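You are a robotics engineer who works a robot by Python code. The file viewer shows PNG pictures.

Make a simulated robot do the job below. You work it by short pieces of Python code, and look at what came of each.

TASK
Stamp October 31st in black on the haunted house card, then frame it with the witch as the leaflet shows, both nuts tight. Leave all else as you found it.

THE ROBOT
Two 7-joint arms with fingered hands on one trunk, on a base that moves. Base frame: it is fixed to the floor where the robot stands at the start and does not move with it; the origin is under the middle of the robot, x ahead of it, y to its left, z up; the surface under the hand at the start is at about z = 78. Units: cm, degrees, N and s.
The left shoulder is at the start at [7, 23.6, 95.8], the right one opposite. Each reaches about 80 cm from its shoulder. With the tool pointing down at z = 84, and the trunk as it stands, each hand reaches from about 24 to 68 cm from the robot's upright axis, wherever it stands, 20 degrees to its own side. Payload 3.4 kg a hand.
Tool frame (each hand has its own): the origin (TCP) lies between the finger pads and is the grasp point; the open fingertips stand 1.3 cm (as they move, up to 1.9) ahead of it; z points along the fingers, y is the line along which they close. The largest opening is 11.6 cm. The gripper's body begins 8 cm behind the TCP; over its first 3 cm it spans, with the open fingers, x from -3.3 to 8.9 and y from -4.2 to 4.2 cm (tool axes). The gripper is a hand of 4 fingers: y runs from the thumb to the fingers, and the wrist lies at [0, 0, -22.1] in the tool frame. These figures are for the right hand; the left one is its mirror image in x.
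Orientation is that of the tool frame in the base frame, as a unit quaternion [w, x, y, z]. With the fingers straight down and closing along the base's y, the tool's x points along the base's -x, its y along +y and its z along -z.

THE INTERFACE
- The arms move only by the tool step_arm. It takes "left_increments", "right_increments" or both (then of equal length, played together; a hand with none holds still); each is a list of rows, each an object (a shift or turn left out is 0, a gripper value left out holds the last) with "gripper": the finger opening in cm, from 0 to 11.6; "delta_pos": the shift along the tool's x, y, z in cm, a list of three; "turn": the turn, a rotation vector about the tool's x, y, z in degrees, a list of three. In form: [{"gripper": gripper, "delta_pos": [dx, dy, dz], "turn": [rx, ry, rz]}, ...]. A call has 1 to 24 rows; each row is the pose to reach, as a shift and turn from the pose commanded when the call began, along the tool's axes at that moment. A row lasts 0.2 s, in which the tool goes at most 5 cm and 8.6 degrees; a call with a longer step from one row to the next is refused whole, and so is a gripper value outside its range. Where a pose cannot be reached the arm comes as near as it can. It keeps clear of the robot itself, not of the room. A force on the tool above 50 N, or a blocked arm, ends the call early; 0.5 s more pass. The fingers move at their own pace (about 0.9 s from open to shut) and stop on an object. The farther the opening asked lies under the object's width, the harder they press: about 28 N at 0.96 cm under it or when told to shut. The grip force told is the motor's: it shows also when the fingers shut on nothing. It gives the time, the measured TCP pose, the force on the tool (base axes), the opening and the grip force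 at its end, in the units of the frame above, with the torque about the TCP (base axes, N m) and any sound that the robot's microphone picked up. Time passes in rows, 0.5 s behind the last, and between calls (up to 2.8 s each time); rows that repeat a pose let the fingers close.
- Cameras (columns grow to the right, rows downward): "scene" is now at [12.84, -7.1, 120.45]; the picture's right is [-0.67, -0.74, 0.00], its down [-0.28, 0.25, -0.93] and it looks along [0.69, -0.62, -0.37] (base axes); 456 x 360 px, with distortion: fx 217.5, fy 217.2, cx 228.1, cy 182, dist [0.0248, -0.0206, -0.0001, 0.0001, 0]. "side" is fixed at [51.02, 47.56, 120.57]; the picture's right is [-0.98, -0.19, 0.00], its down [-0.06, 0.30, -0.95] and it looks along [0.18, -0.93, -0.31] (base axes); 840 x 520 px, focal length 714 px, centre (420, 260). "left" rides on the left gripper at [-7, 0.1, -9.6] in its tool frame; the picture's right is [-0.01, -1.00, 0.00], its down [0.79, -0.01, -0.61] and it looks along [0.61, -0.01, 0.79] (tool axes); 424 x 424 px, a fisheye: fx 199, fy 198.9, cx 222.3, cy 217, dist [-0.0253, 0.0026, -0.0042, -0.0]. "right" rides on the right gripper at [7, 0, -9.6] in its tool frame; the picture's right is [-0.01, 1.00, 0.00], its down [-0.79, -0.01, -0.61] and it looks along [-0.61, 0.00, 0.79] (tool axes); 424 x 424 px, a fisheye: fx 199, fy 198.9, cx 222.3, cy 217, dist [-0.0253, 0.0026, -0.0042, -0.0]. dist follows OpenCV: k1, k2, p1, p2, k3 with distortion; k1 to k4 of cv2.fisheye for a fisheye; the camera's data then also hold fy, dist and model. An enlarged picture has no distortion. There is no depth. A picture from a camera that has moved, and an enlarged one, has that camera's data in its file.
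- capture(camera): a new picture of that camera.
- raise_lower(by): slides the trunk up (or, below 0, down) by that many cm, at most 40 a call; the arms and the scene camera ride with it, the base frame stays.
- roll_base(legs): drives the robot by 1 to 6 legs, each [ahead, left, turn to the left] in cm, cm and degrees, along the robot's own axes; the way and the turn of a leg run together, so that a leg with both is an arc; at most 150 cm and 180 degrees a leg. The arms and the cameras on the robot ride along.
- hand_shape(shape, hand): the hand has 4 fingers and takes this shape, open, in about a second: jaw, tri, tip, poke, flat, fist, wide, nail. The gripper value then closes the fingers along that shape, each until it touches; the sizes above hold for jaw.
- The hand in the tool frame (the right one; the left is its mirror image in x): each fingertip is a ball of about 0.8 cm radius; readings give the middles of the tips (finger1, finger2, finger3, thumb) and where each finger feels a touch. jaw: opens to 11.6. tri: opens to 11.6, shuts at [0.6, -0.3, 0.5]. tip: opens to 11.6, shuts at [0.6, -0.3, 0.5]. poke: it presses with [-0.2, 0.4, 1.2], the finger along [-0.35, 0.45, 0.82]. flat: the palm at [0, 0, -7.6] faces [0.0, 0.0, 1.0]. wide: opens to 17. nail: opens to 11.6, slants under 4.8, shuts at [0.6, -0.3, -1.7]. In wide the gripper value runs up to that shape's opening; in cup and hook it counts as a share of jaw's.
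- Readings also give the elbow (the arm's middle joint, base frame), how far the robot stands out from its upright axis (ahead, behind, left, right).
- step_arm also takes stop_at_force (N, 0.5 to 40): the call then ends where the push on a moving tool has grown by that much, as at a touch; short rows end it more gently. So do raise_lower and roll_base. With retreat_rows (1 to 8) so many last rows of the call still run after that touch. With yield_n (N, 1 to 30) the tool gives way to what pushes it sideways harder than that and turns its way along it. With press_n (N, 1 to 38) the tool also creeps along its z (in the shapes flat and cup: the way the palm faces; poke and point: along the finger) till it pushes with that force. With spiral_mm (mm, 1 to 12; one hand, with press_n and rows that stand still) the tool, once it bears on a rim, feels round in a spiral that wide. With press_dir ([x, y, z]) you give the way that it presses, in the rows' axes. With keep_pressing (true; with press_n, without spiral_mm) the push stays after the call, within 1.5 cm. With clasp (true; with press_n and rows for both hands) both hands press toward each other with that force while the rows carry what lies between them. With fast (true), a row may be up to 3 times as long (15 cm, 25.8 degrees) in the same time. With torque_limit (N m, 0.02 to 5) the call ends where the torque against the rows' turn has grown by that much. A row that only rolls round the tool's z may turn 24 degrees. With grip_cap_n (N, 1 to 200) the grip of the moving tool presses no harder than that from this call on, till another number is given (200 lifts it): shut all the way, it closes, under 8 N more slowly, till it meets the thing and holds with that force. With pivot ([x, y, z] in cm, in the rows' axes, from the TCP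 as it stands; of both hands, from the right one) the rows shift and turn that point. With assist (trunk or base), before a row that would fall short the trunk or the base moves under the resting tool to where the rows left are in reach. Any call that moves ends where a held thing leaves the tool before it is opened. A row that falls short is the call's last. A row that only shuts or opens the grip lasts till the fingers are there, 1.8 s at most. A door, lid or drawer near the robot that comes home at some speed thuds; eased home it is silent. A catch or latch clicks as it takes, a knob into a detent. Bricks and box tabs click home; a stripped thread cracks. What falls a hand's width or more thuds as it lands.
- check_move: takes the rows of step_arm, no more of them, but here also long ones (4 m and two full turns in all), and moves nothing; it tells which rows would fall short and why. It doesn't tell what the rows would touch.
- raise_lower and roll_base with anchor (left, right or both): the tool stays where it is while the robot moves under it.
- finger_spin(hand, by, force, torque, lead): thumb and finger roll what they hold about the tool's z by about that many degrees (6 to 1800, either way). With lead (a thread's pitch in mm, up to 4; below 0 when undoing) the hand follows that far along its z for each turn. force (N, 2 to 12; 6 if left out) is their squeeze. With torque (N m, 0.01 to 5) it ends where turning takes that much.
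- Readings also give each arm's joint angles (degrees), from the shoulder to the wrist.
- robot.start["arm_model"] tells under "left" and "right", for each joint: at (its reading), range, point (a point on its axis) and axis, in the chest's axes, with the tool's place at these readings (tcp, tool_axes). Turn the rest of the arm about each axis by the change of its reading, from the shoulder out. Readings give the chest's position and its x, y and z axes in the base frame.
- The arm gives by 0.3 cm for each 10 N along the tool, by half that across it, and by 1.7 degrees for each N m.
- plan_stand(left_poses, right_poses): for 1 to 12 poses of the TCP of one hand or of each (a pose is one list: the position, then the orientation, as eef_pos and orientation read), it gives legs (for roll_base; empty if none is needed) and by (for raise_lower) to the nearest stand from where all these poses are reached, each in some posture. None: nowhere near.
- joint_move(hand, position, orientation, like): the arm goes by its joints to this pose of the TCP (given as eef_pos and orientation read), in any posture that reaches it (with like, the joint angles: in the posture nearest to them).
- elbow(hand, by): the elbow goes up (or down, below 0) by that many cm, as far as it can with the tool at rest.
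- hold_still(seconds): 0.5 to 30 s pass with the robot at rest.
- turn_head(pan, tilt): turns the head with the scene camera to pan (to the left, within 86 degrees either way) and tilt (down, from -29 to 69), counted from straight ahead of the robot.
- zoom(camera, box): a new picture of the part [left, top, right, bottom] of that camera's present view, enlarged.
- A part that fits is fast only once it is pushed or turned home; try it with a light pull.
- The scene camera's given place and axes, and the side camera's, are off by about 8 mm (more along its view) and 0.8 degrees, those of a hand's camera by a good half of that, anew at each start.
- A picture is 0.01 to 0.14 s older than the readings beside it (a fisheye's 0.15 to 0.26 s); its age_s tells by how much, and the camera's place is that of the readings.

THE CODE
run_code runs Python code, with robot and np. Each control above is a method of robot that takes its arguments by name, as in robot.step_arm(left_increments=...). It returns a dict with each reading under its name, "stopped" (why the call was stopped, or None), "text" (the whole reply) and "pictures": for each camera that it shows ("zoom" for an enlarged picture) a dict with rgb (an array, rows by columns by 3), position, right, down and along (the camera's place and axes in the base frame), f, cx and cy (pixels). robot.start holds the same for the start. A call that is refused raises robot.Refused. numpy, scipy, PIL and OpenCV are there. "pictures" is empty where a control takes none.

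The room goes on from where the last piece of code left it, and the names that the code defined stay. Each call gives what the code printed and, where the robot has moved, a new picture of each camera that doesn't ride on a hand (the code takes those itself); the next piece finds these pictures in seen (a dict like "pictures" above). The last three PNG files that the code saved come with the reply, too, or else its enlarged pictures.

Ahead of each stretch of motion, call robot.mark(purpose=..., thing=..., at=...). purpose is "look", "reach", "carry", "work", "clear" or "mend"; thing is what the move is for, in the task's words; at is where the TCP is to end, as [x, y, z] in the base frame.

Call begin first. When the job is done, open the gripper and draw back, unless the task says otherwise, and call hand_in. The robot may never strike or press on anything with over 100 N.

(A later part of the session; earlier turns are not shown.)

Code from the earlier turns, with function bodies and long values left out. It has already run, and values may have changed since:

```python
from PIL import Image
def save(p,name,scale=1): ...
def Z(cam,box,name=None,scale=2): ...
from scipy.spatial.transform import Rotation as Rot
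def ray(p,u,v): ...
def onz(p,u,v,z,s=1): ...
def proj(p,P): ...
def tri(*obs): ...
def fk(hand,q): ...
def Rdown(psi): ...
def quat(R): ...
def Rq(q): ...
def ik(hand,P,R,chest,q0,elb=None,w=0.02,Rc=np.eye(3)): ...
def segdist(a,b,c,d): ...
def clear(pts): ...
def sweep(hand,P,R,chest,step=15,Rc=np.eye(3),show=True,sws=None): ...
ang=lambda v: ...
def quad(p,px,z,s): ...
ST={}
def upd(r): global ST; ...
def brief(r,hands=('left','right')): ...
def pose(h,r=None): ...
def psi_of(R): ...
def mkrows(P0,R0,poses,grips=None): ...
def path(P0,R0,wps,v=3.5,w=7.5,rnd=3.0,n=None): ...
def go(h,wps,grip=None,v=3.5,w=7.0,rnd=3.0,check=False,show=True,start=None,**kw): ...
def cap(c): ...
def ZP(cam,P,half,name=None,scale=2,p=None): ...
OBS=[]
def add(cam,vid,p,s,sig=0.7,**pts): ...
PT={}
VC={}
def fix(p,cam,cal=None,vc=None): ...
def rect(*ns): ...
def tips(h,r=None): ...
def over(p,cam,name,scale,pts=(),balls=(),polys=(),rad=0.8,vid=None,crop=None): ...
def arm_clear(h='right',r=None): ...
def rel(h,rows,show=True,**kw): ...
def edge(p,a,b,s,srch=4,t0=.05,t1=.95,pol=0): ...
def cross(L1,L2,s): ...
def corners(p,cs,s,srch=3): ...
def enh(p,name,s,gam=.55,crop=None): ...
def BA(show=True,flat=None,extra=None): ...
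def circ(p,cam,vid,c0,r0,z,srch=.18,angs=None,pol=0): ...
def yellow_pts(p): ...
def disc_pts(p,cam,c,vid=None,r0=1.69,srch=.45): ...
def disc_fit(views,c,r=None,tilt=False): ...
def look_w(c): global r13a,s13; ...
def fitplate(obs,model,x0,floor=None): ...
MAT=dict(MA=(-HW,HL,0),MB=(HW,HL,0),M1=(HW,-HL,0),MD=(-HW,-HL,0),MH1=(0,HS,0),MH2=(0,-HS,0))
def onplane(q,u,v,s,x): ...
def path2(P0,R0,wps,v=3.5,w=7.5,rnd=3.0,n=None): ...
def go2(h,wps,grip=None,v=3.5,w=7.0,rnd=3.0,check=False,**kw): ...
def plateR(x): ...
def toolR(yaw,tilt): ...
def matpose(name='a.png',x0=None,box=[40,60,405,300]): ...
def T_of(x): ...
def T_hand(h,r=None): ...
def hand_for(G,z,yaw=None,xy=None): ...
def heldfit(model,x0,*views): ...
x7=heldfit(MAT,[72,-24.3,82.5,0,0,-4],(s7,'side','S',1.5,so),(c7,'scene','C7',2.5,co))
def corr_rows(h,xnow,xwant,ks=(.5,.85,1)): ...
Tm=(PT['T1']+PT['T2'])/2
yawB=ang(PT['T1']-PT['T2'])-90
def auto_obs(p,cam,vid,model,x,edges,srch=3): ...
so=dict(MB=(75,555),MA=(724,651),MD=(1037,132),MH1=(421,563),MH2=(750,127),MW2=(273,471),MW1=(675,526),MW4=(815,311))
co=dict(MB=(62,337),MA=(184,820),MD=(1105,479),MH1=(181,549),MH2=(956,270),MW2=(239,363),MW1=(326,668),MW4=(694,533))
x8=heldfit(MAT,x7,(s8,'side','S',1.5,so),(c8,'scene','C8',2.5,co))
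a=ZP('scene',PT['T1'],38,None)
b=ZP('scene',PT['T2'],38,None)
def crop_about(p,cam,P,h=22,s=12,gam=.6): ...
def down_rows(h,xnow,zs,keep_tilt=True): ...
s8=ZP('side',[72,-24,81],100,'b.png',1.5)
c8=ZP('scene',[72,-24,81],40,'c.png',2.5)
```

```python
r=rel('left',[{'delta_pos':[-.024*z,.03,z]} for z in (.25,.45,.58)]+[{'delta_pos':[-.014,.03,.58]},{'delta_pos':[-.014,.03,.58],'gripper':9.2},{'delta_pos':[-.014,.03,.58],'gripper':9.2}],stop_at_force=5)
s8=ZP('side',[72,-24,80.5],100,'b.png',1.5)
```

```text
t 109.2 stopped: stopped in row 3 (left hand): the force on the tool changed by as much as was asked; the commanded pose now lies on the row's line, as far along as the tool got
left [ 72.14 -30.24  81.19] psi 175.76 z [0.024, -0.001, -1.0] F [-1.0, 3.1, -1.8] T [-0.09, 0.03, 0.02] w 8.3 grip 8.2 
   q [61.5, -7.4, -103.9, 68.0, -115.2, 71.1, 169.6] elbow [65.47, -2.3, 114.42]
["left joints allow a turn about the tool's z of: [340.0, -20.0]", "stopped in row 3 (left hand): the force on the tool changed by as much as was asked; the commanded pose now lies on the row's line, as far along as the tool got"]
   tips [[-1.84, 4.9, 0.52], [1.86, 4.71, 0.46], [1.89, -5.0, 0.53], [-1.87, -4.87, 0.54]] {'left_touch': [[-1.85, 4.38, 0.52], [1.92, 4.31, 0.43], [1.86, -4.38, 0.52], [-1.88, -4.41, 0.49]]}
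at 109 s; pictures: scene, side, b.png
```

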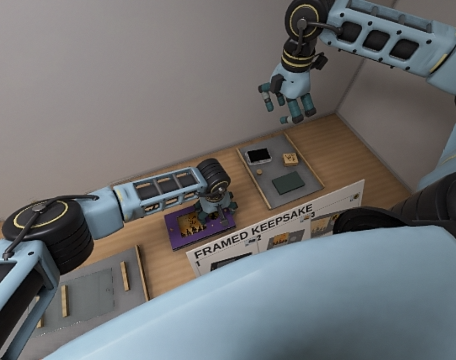

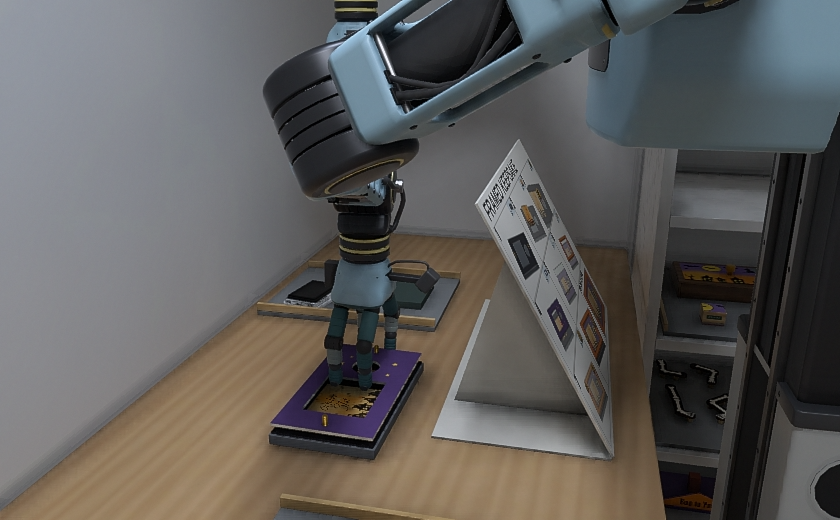

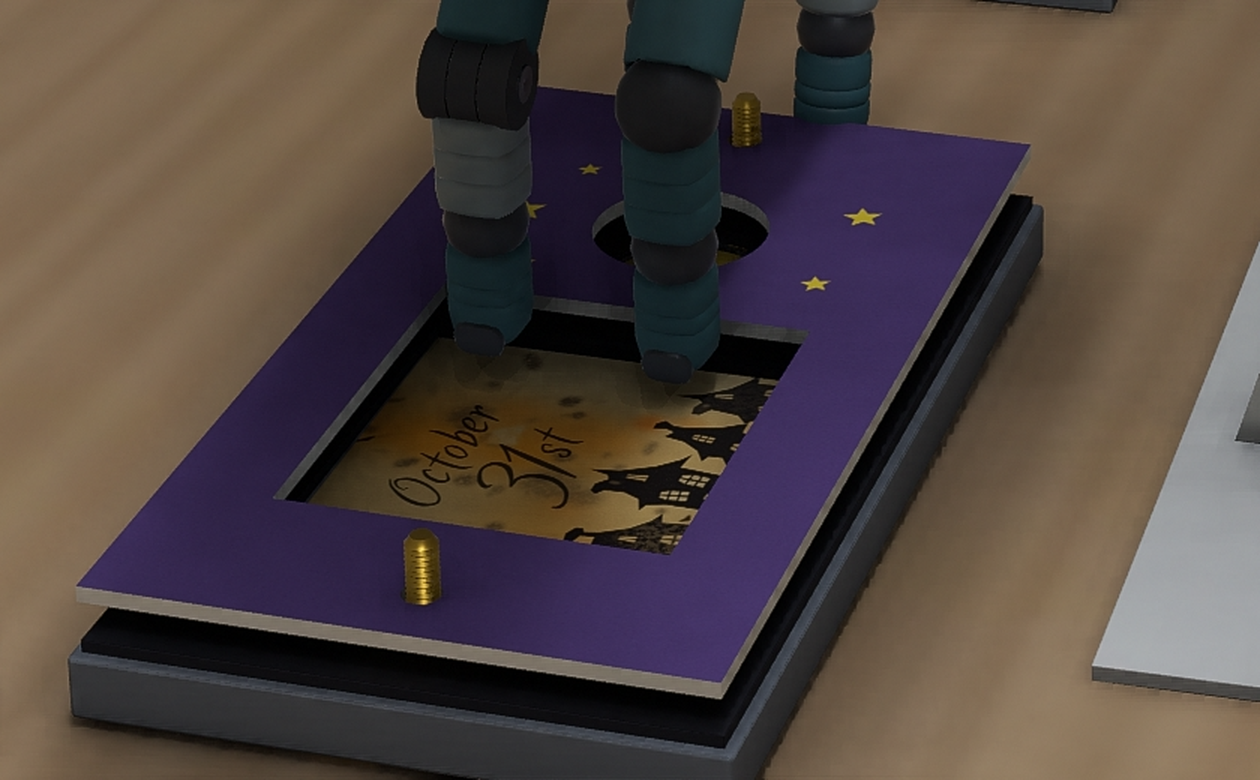

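```python
r=rel('left',[{'delta_pos':[0,-.08,.12]},{'delta_pos':[0,-.08,.25]},{'delta_pos':[0,-.08,.25],'gripper':9.3},{'delta_pos':[0,-.08,.25],'gripper':9.3}])
s8=ZP('side',[72,-24,80.5],100,'b.png',1.5)
```

```text
t 110.7 stopped: None
left [ 72.11 -30.25  80.85] psi 175.65 z [0.024, 0.001, -1.0] F [-0.1, -0.2, 0.0] T [0.04, -0.01, 0.02] w 9.32 grip 0.0 
   q [61.2, -7.4, -104.0, 67.6, -115.3, 70.9, 169.4] elbow [65.41, -1.89, 114.01]
["left joints allow a turn about the tool's z of: [340.0, -20.0]"]
   tips [[-2.01, 5.34, 0.49], [1.92, 5.39, 0.58], [1.9, -5.45, 0.53], [-1.95, -5.45, 0.56]] {}
at 111 s; pictures: scene, side, b.png
```

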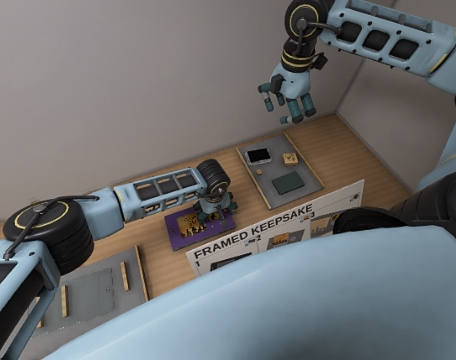

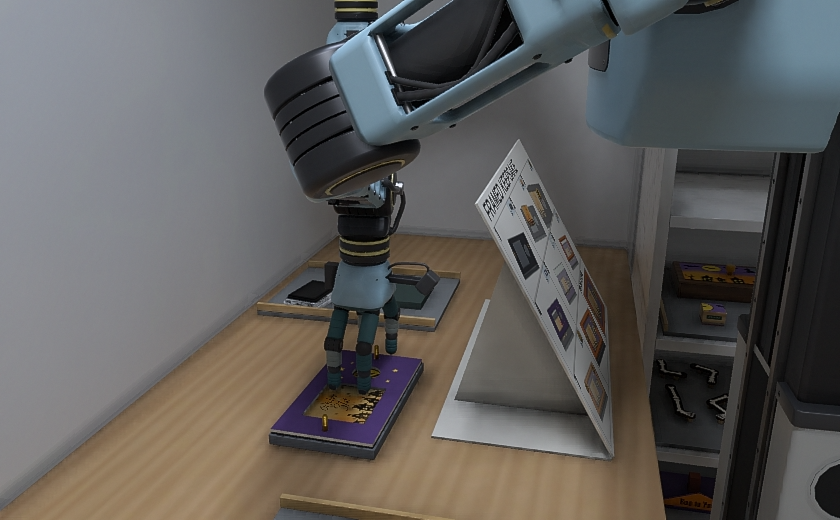

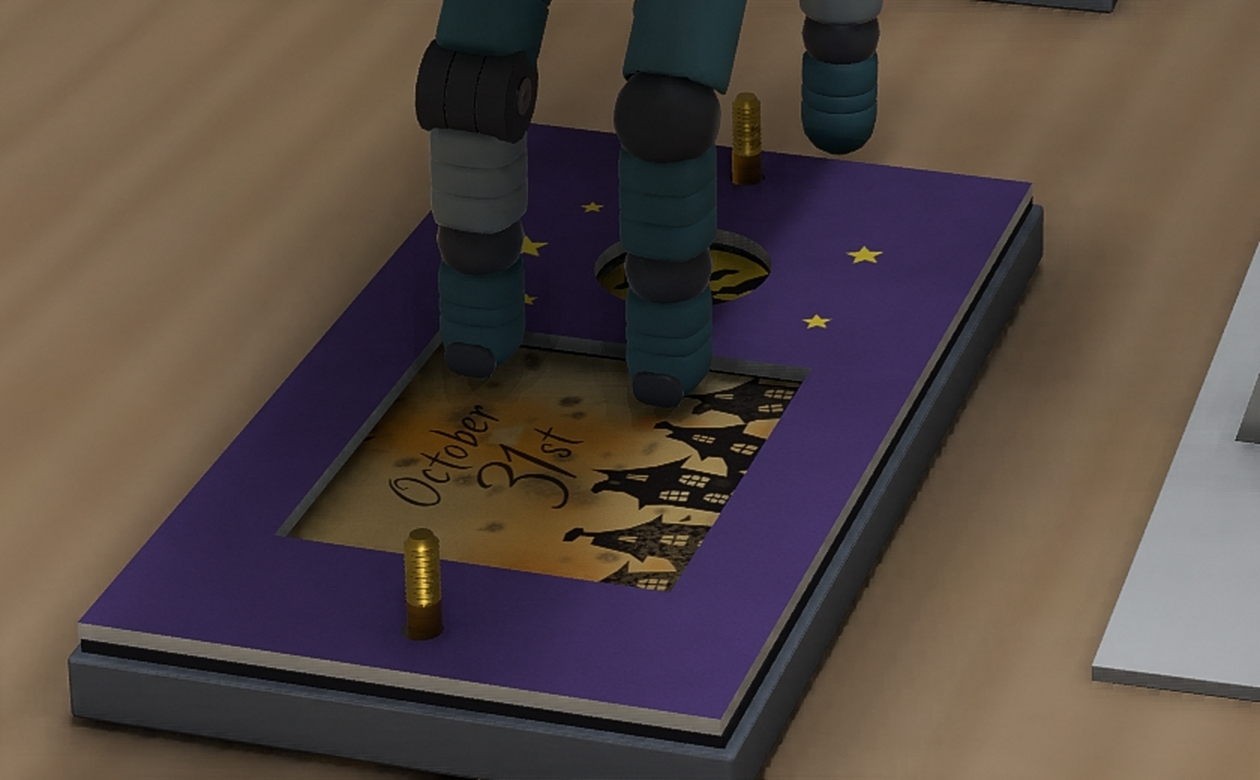

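```python
import inspect
ps=cap('side'); save(ps['rgb'],'a.png') if False else None
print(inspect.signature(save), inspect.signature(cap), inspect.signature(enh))
from PIL import Image
Image.fromarray(ps['rgb']).resize((1680,1040),Image.LANCZOS).save('a.png')
pc=cap('scene'); Image.fromarray(pc['rgb']).resize((456*3,360*3),Image.LANCZOS).save('b.png')
pl=cap('left'); Image.fromarray(pl['rgb']).resize((424*2,424*2),Image.LANCZOS).save('c.png')
```

```text
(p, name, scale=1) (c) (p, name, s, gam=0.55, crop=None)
at 111 s; pictures: a.png, b.png, c.png
```

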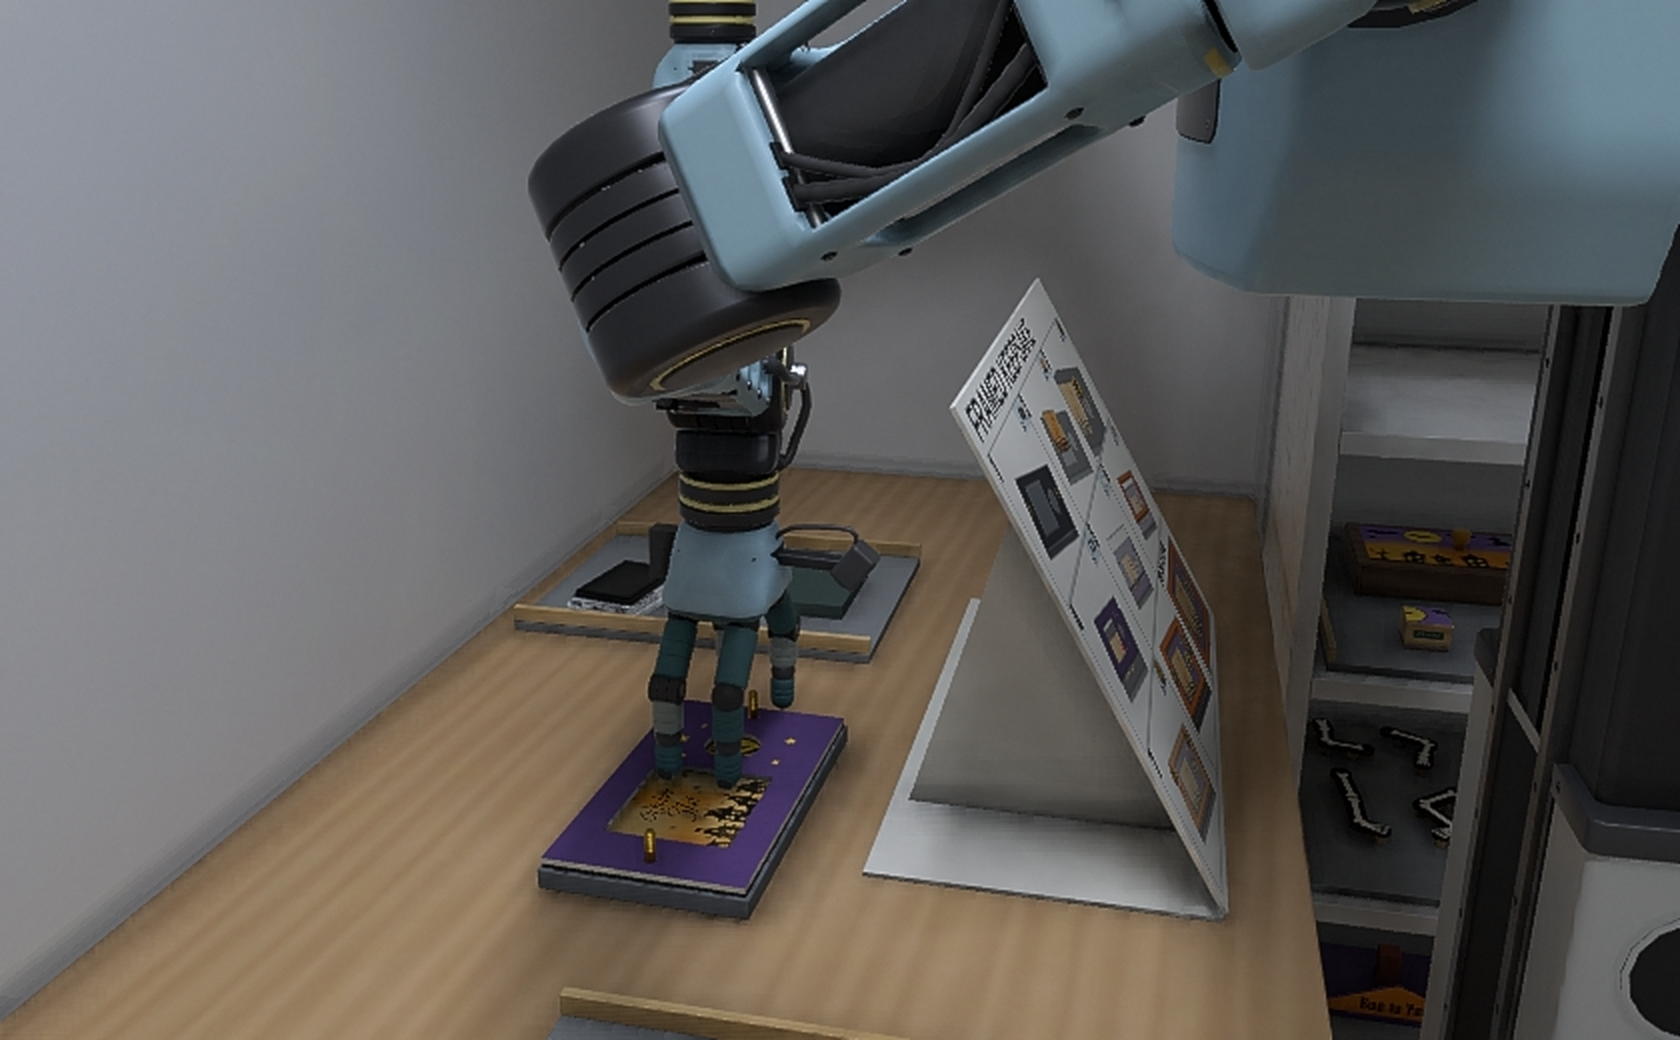

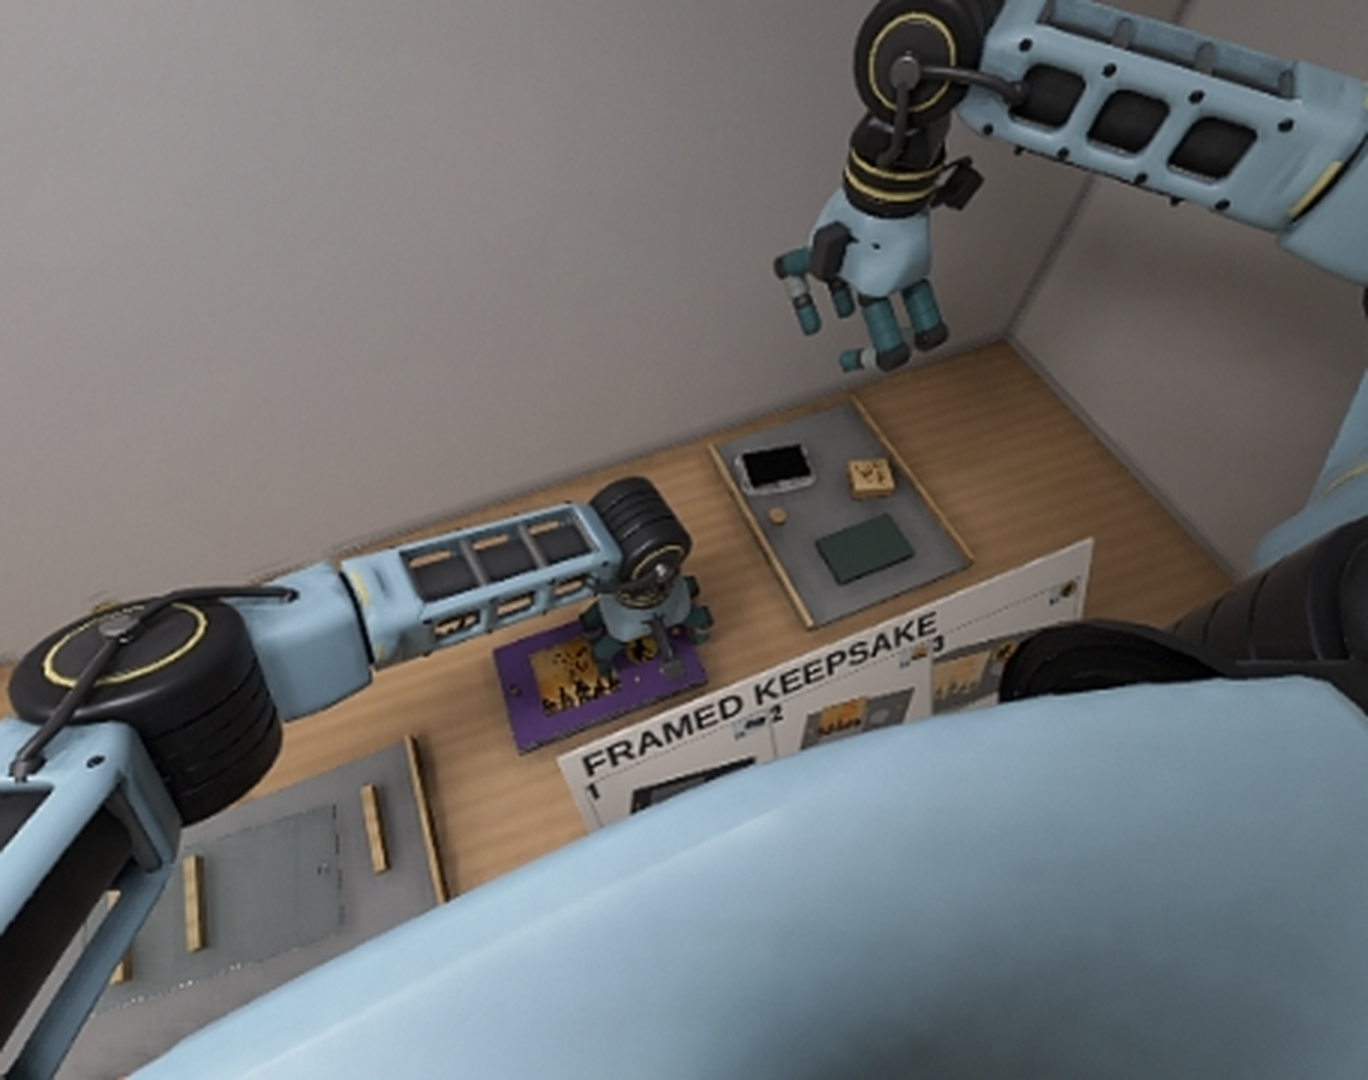

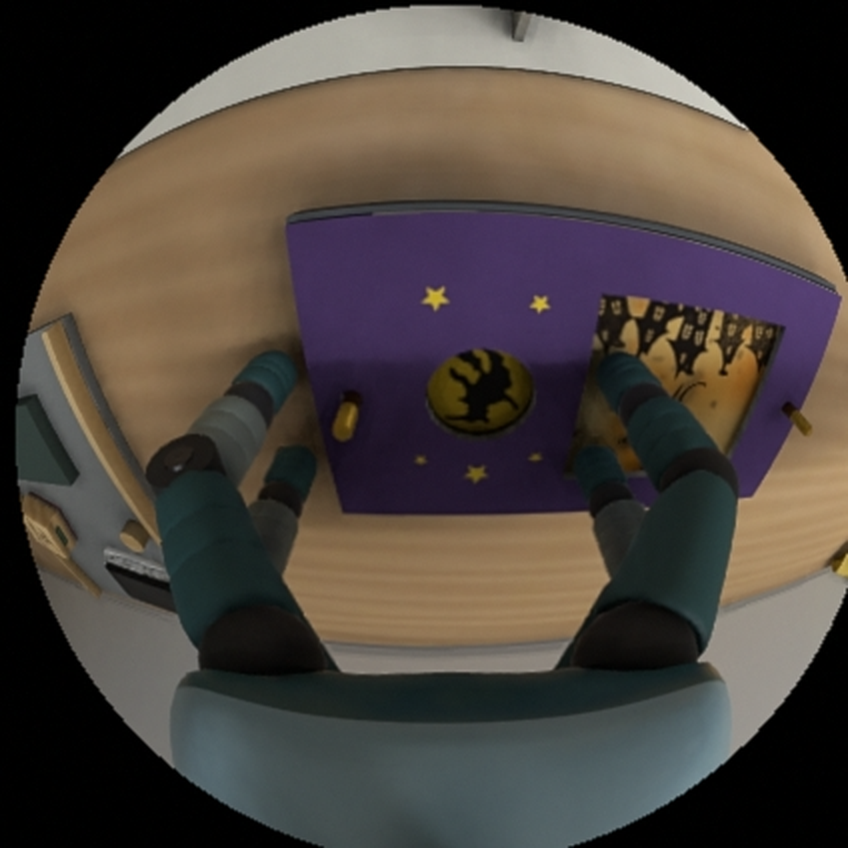

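```python
pz=Z('scene',[10,240,150,350],'a.png',3)
pz1=Z('scene',[85,255,135,320],'b.png',2.5)
print(pz['rgb'].shape,pz1['rgb'].shape)
enh(pz,'c.png',3)
print(ST['left_fingertips'])
```

```text
(360, 456, 3) (360, 456, 3)
[[-2.01, 5.34, 0.49], [1.92, 5.39, 0.58], [1.9, -5.45, 0.53], [-1.95, -5.45, 0.56]]
at 111 s; pictures: a.png, b.png, c.png
```

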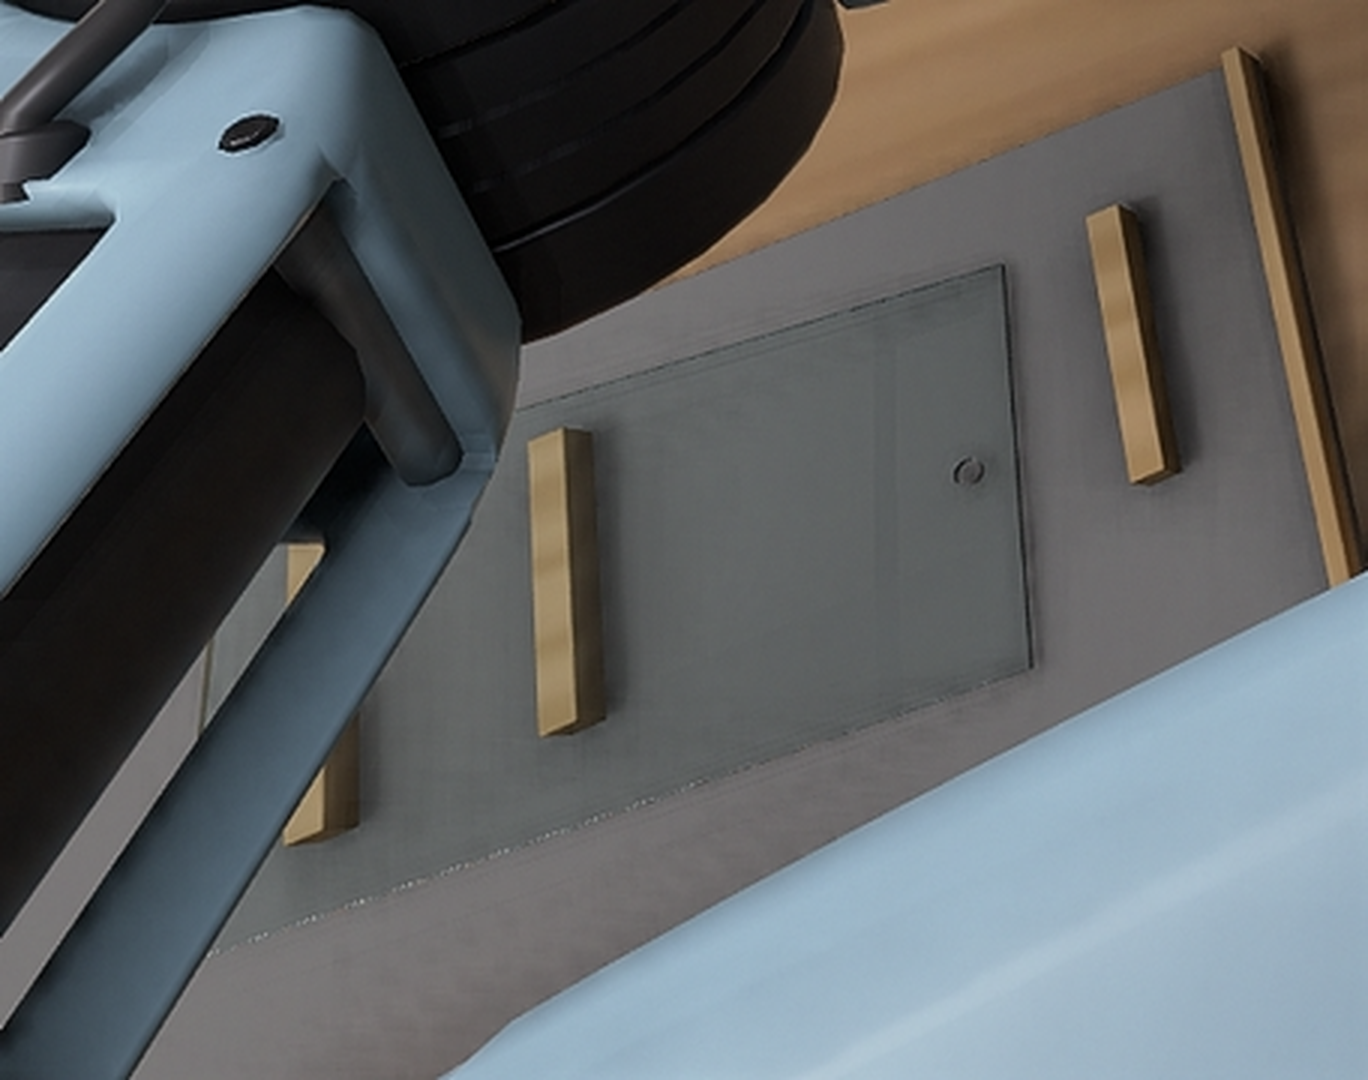

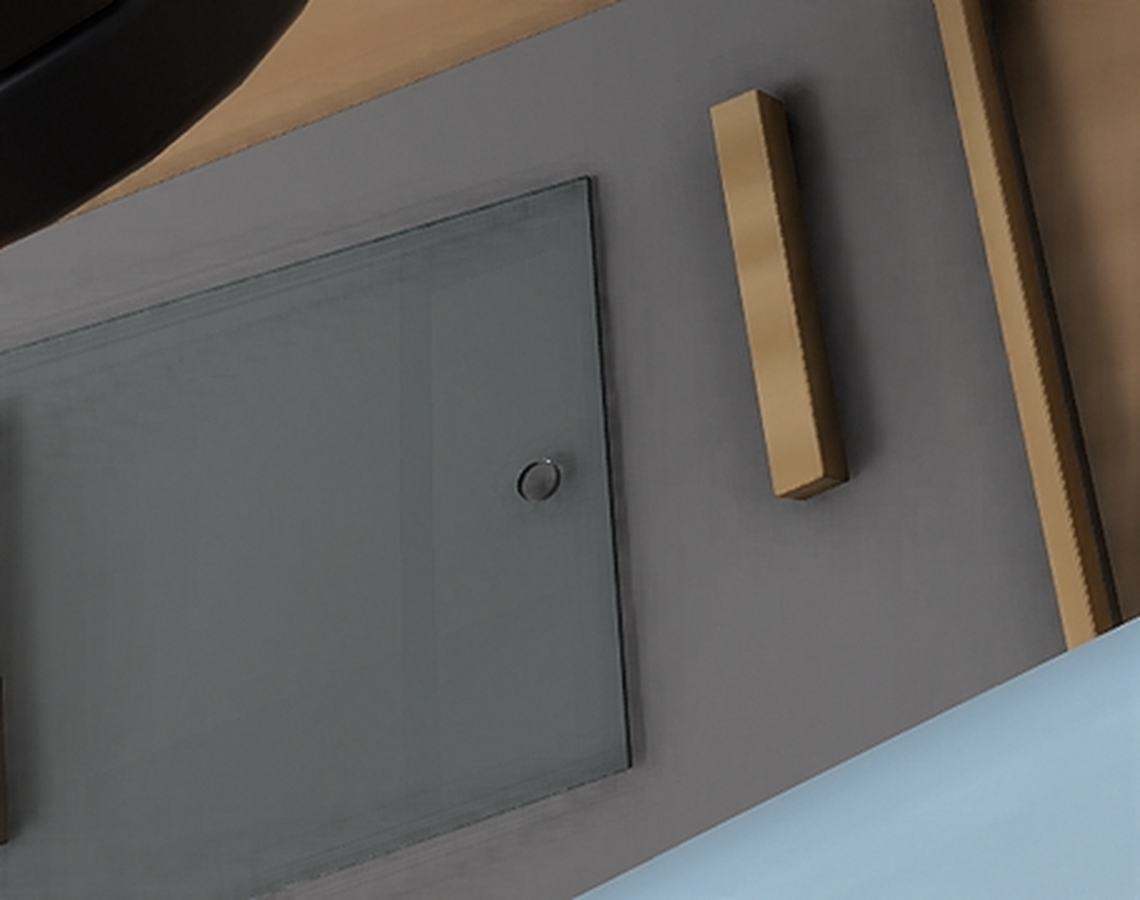

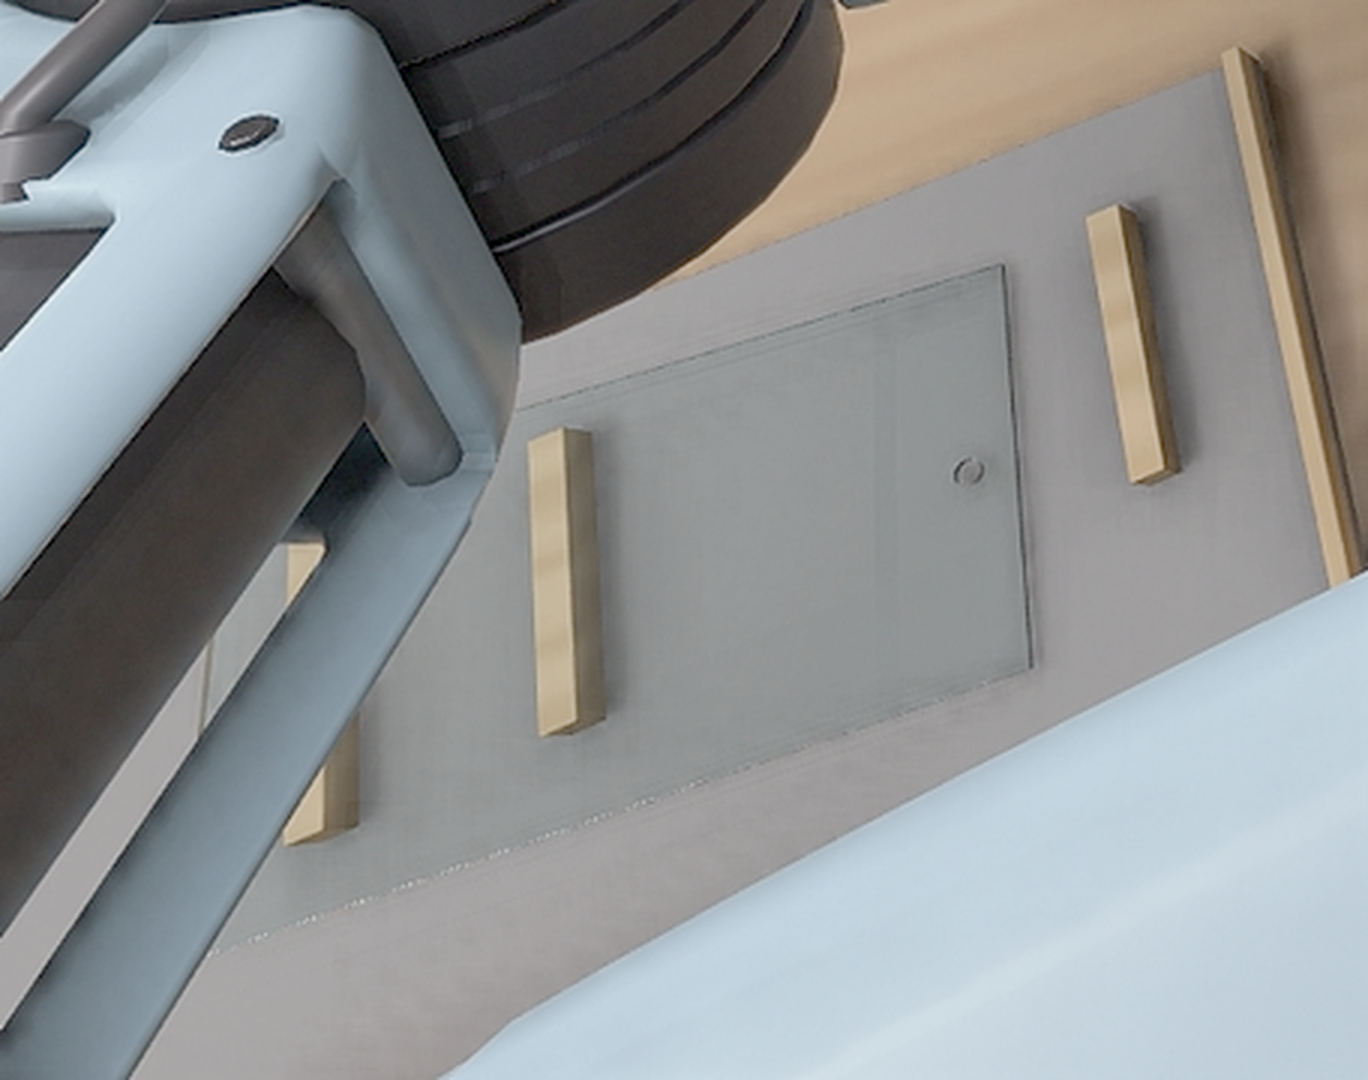

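```python
q1=fix(pz1,'scene'); q0=fix(pz,'scene')
for z in (78.8,78.95,79.0):
    a=onz(q1,588,178,z,2.5); b=onz(q1,629,767,z,2.5); h=onz(q1,538,480,z+.16,2.5)
    print(z,a,b,np.linalg.norm(a-b),h, 'hole off mid',np.dot(h-(a+b)/2,(a-b)/np.linalg.norm(a-b)), np.linalg.norm(h-(a+b)/2))
for o in OBS:
    if o[3].startswith('G'): print(o[0],o[1],o[3],round(o[4],1),round(o[5],1),np.round(o[2]['position'],1))
# bar top
for (u,v) in [(529,440),(561,428),(539,736),(576,721),(1087,215),(1118,204),(1131,482),(1165,471)]:
    print(onz(q0,u,v,80.2,3))
```

```text
78.8 [70.1   4.31 78.8 ] [58.77  5.58 78.8 ] 11.402797155014598 [64.61  6.22 78.96] hole off mid 0.03450852422247961 1.3027894215462006
78.95 [70.05  4.25 78.95] [58.74  5.52 78.95] 11.377673623883027 [64.57  6.16 79.11] hole off mid 0.034352963725648895 1.2998036661489538
79.0 [70.03  4.23 79.  ] [58.73  5.5  79.  ] 11.369299113505836 [64.56  6.14 79.16] hole off mid 0.03430111022672374 1.2988084387348156
left L1 G1 318.7 178.3 [ 80.2  10.6 125.6]
left L1 G2 307.3 243.7 [ 80.2  10.6 125.6]
left L1 G3 193.3 239.0 [ 80.2  10.6 125.6]
left L0 G1 181.2 18.2 [ 55.7  -2.5 112.5]
left L0 G2 173.8 75.8 [ 55.7  -2.5 112.5]
left L0 G3 68.2 90.8 [ 55.7  -2.5 112.5]
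left L2 G4 76.0 163.0 [ 80.3  10.8 125.5]
left L2 G1 348.0 184.7 [ 80.3  10.8 125.5]
left L2 G2 324.0 318.7 [ 80.3  10.8 125.5]
left L2 G3 90.0 309.7 [ 80.3  10.8 125.5]
left L2 GH1 320.0 255.7 [ 80.3  10.8 125.5]
left L2 GH2 100.7 243.3 [ 80.3  10.8 125.5]
left L3 G2 289.7 314.3 [54.1 39.5 99.2]
left L3 G3 350.7 132.3 [54.1 39.5 99.2]
[70.64 17.2  80.2 ]
[70.58 16.32 80.2 ]
[62.66 17.54 80.2 ]
[62.59 16.59 80.2 ]
[70.    1.15 80.2 ]
[69.91  0.22 80.2 ]
[62.    1.49 80.2 ]
[61.87  0.54 80.2 ]
at 111 s; pictures: none, as the robot has not moved
```

```python
xP=np.array([65.52,14.94,80.23,6.6,0.5,-6.4])
def widthR(x):
    Rp=plateR(x); return np.stack([-Rp[:,1],-Rp[:,0],-Rp[:,2]],1)
RP=widthR(xP); print(RP.round(3),np.linalg.det(RP))
Pg=xP[:3]+plateR(xP)@np.array([0,0.8,0.2])
Ph=Pg-RP[:,2]*5.0
P0,R0=pose('left')
wps=[(P0+[0,0,5.5],R0),(np.array([67.5,-2,89.]),Rdown(110)),(Ph+[0,0,2.0],RP),(Ph,RP)]
go2('left',wps,grip=11.6,v=4.2,w=8,rnd=3,check=True)
print(Ph)
```

```text
[[-0.11 -0.99  0.  ]
 [-0.99  0.11  0.12]
 [-0.12  0.01 -0.99]] 1.0000000000000007
17 every row is in reach
left fingertips at the last pose, as now bent (base frame): [[60.2, 17.7, 85.4], [59.8, 13.9, 84.9], [70.5, 12.8, 84.8], [70.9, 16.5, 85.2]]
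[65.59 15.13 85.49]
at 111 s; pictures: scene, side
```

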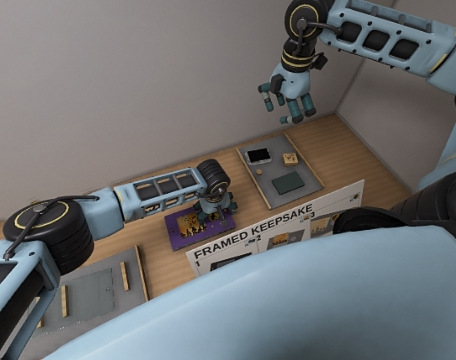

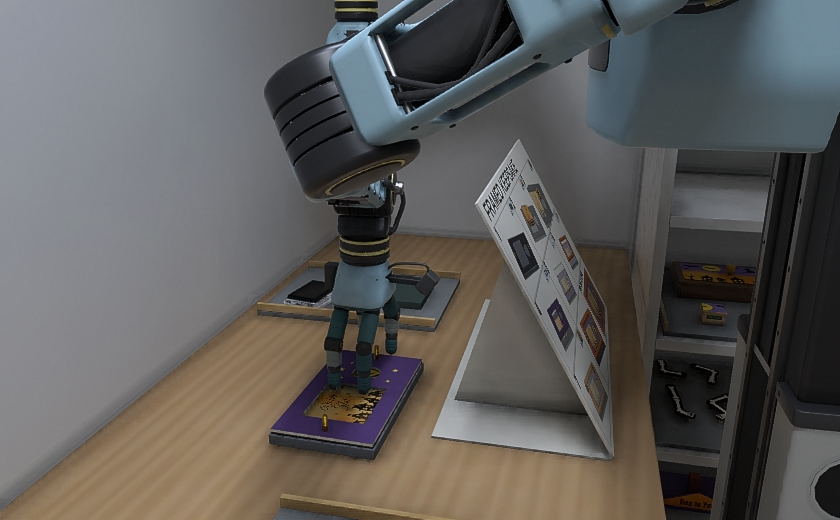

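```python
robot.mark(purpose='reach',thing='clear pane',at=[float(v) for v in Pg])
ps_=path2(P0,R0,wps,4.2,8,3)
print([p[0].round(1).tolist() for p in ps_[:5]])
rows=mkrows(P0,R0,ps_,[None]*3+[11.6]*(len(ps_)-3))
r=rel('left',rows)
r=upd(robot.hand_shape(shape='wide',hand='left')); brief(r,['left']); print(r['left_fingertips'])
pl=cap('left'); save(pl,'a.png',2.5)
pz=Z('scene',[10,240,150,350],'b.png',2.5)
```

```text
[[72.1, -30.2, 82.9], [71.9, -29.1, 86.2], [71.6, -26.8, 86.7], [71.0, -23.7, 87.0], [70.5, -20.6, 87.3]]
t 115.3 stopped: None
left [65.48 15.24 85.7 ] psi 84.04 z [-0.001, 0.117, -0.993] F [-0.6, -0.2, 0.3] T [0.01, 0.02, -0.01] w 11.59 grip 0.1 
   q [81.8, 82.6, -124.4, 126.4, -124.0, 63.2, 49.7] elbow [48.07, 31.18, 125.07]
["left joints allow a turn about the tool's z of: [220.0, -120.0]"]
   tips [[-1.93, 6.61, 0.54], [1.96, 6.55, 0.48], [1.89, -6.62, 0.56], [-1.88, -6.63, 0.48]] {}
t 116.2 stopped: None
left [65.47 15.23 85.7 ] psi 84.20 z [-0.001, 0.115, -0.993] F [0.3, 0.4, 0.5] T [-0.01, 0.0, -0.04] w 16.99 grip 0.0 
   q [81.8, 82.6, -124.4, 126.4, -123.9, 63.2, 49.7] elbow [48.07, 31.18, 125.07]
[[-1.94, 9.31, -1.2], [1.89, 9.29, -1.16], [1.88, -9.42, -1.29], [-1.87, -9.4, -1.31]]
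at 116 s; pictures: scene, side, a.png, b.png
```

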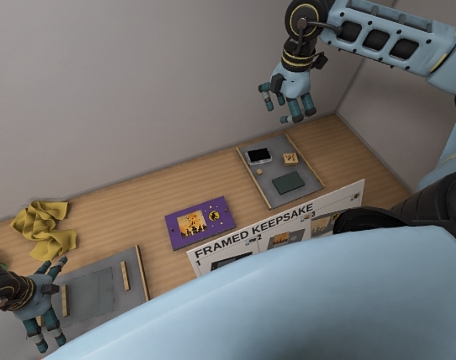

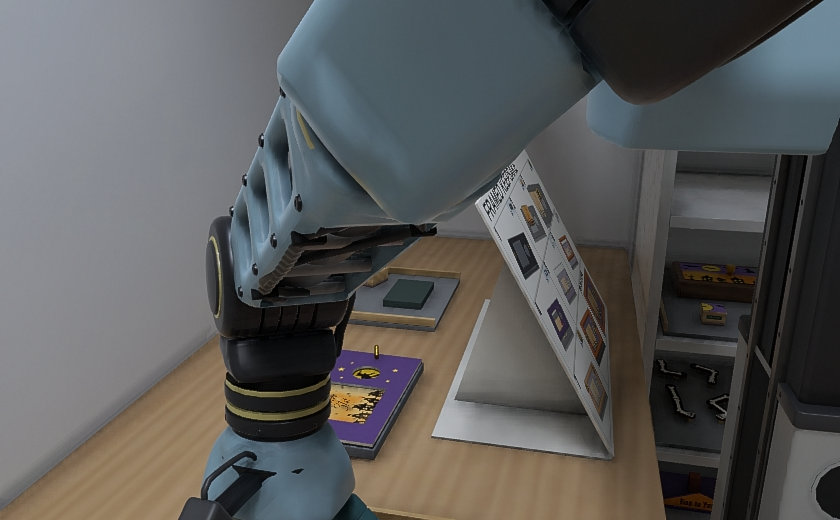

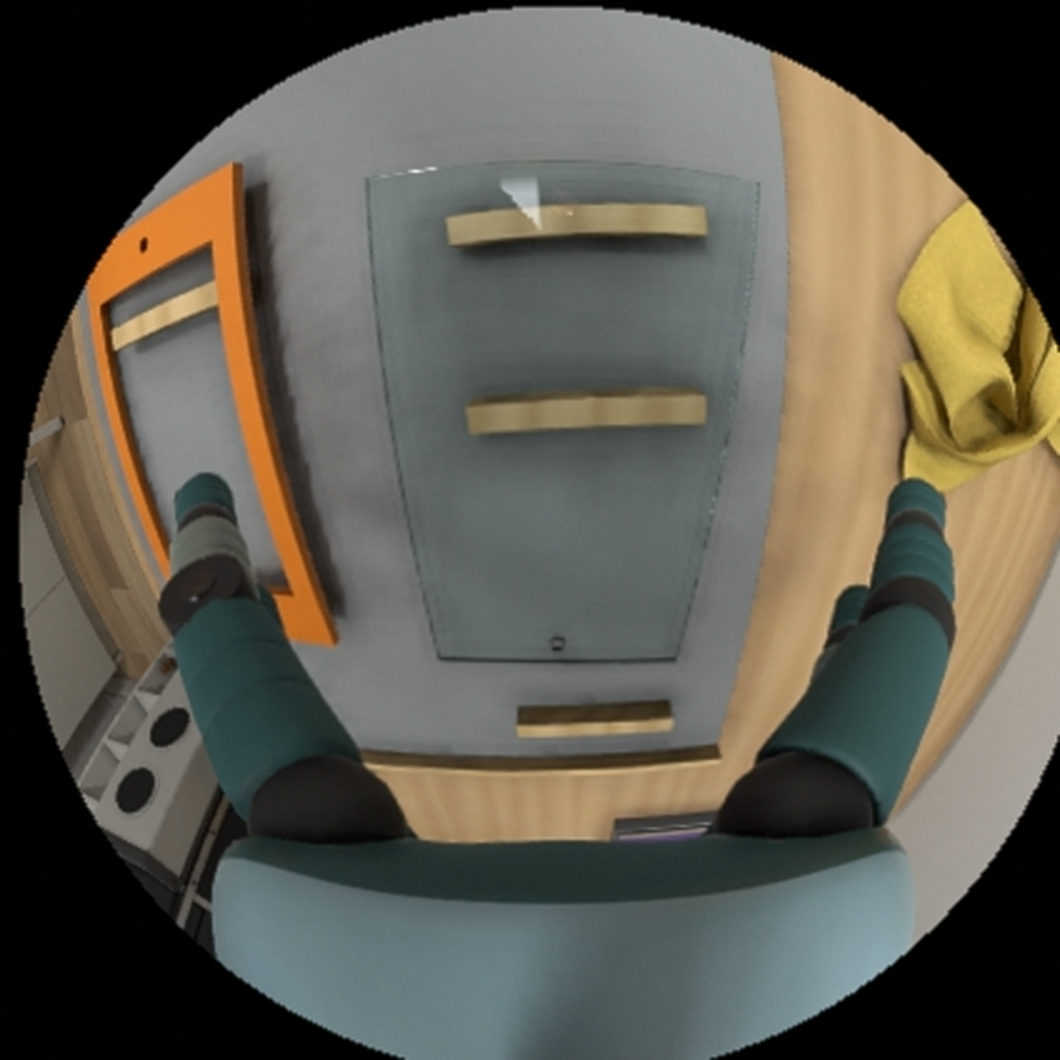

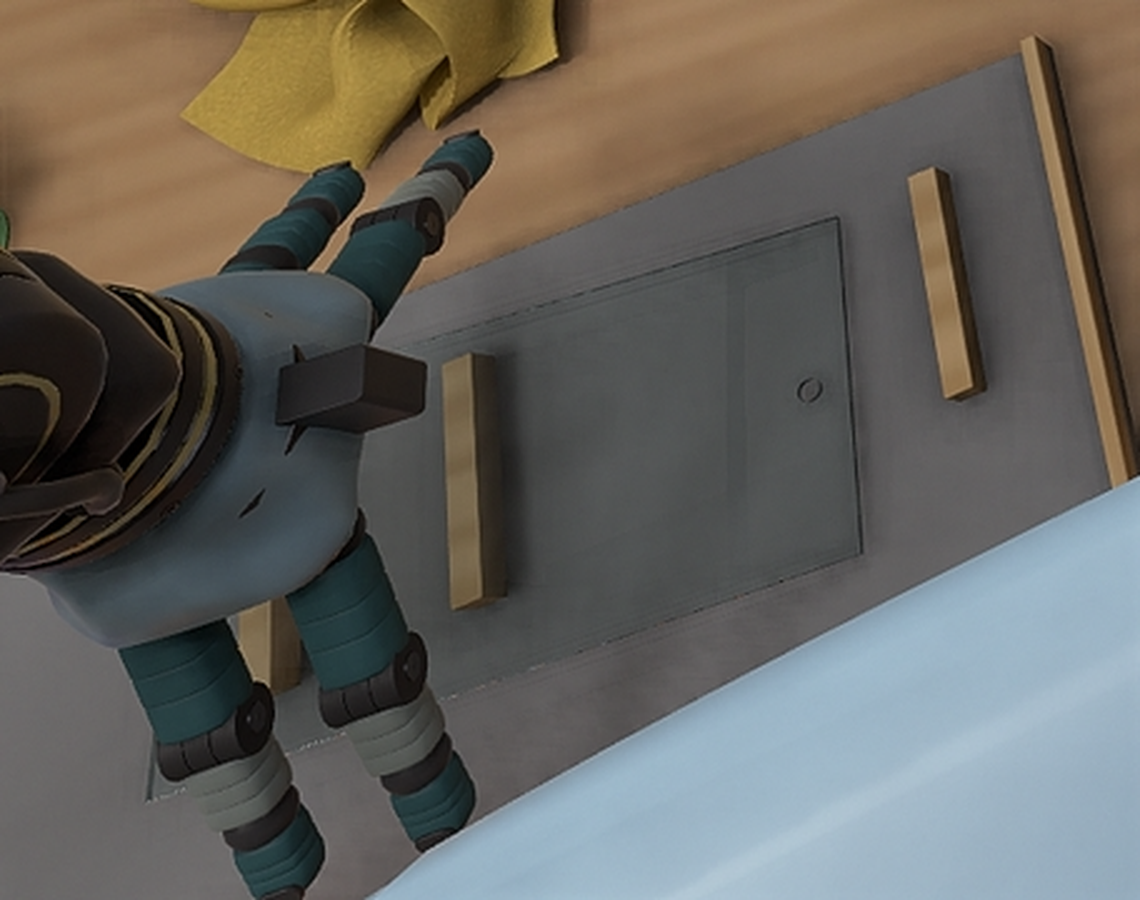

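```python
pzl=Z('left',[130,50,320,280],'a.png',2.6)
pzf=Z('left',[20,55,150,270],'c.png',2.6)
pzs=pz
print(pzl['rgb'].shape)
over(pzl,'left','b.png',2.6,polys=[[xP[:3]+plateR(xP)@np.array(MAT[n]) for n in ('MA','MB','M1','MD')]],pts=[xP[:3]+plateR(xP)@np.array(MAT[n]) for n in ('MH1','MH2')])
```

```text
(424, 424, 3)
at 116 s; pictures: a.png, c.png, b.png
```

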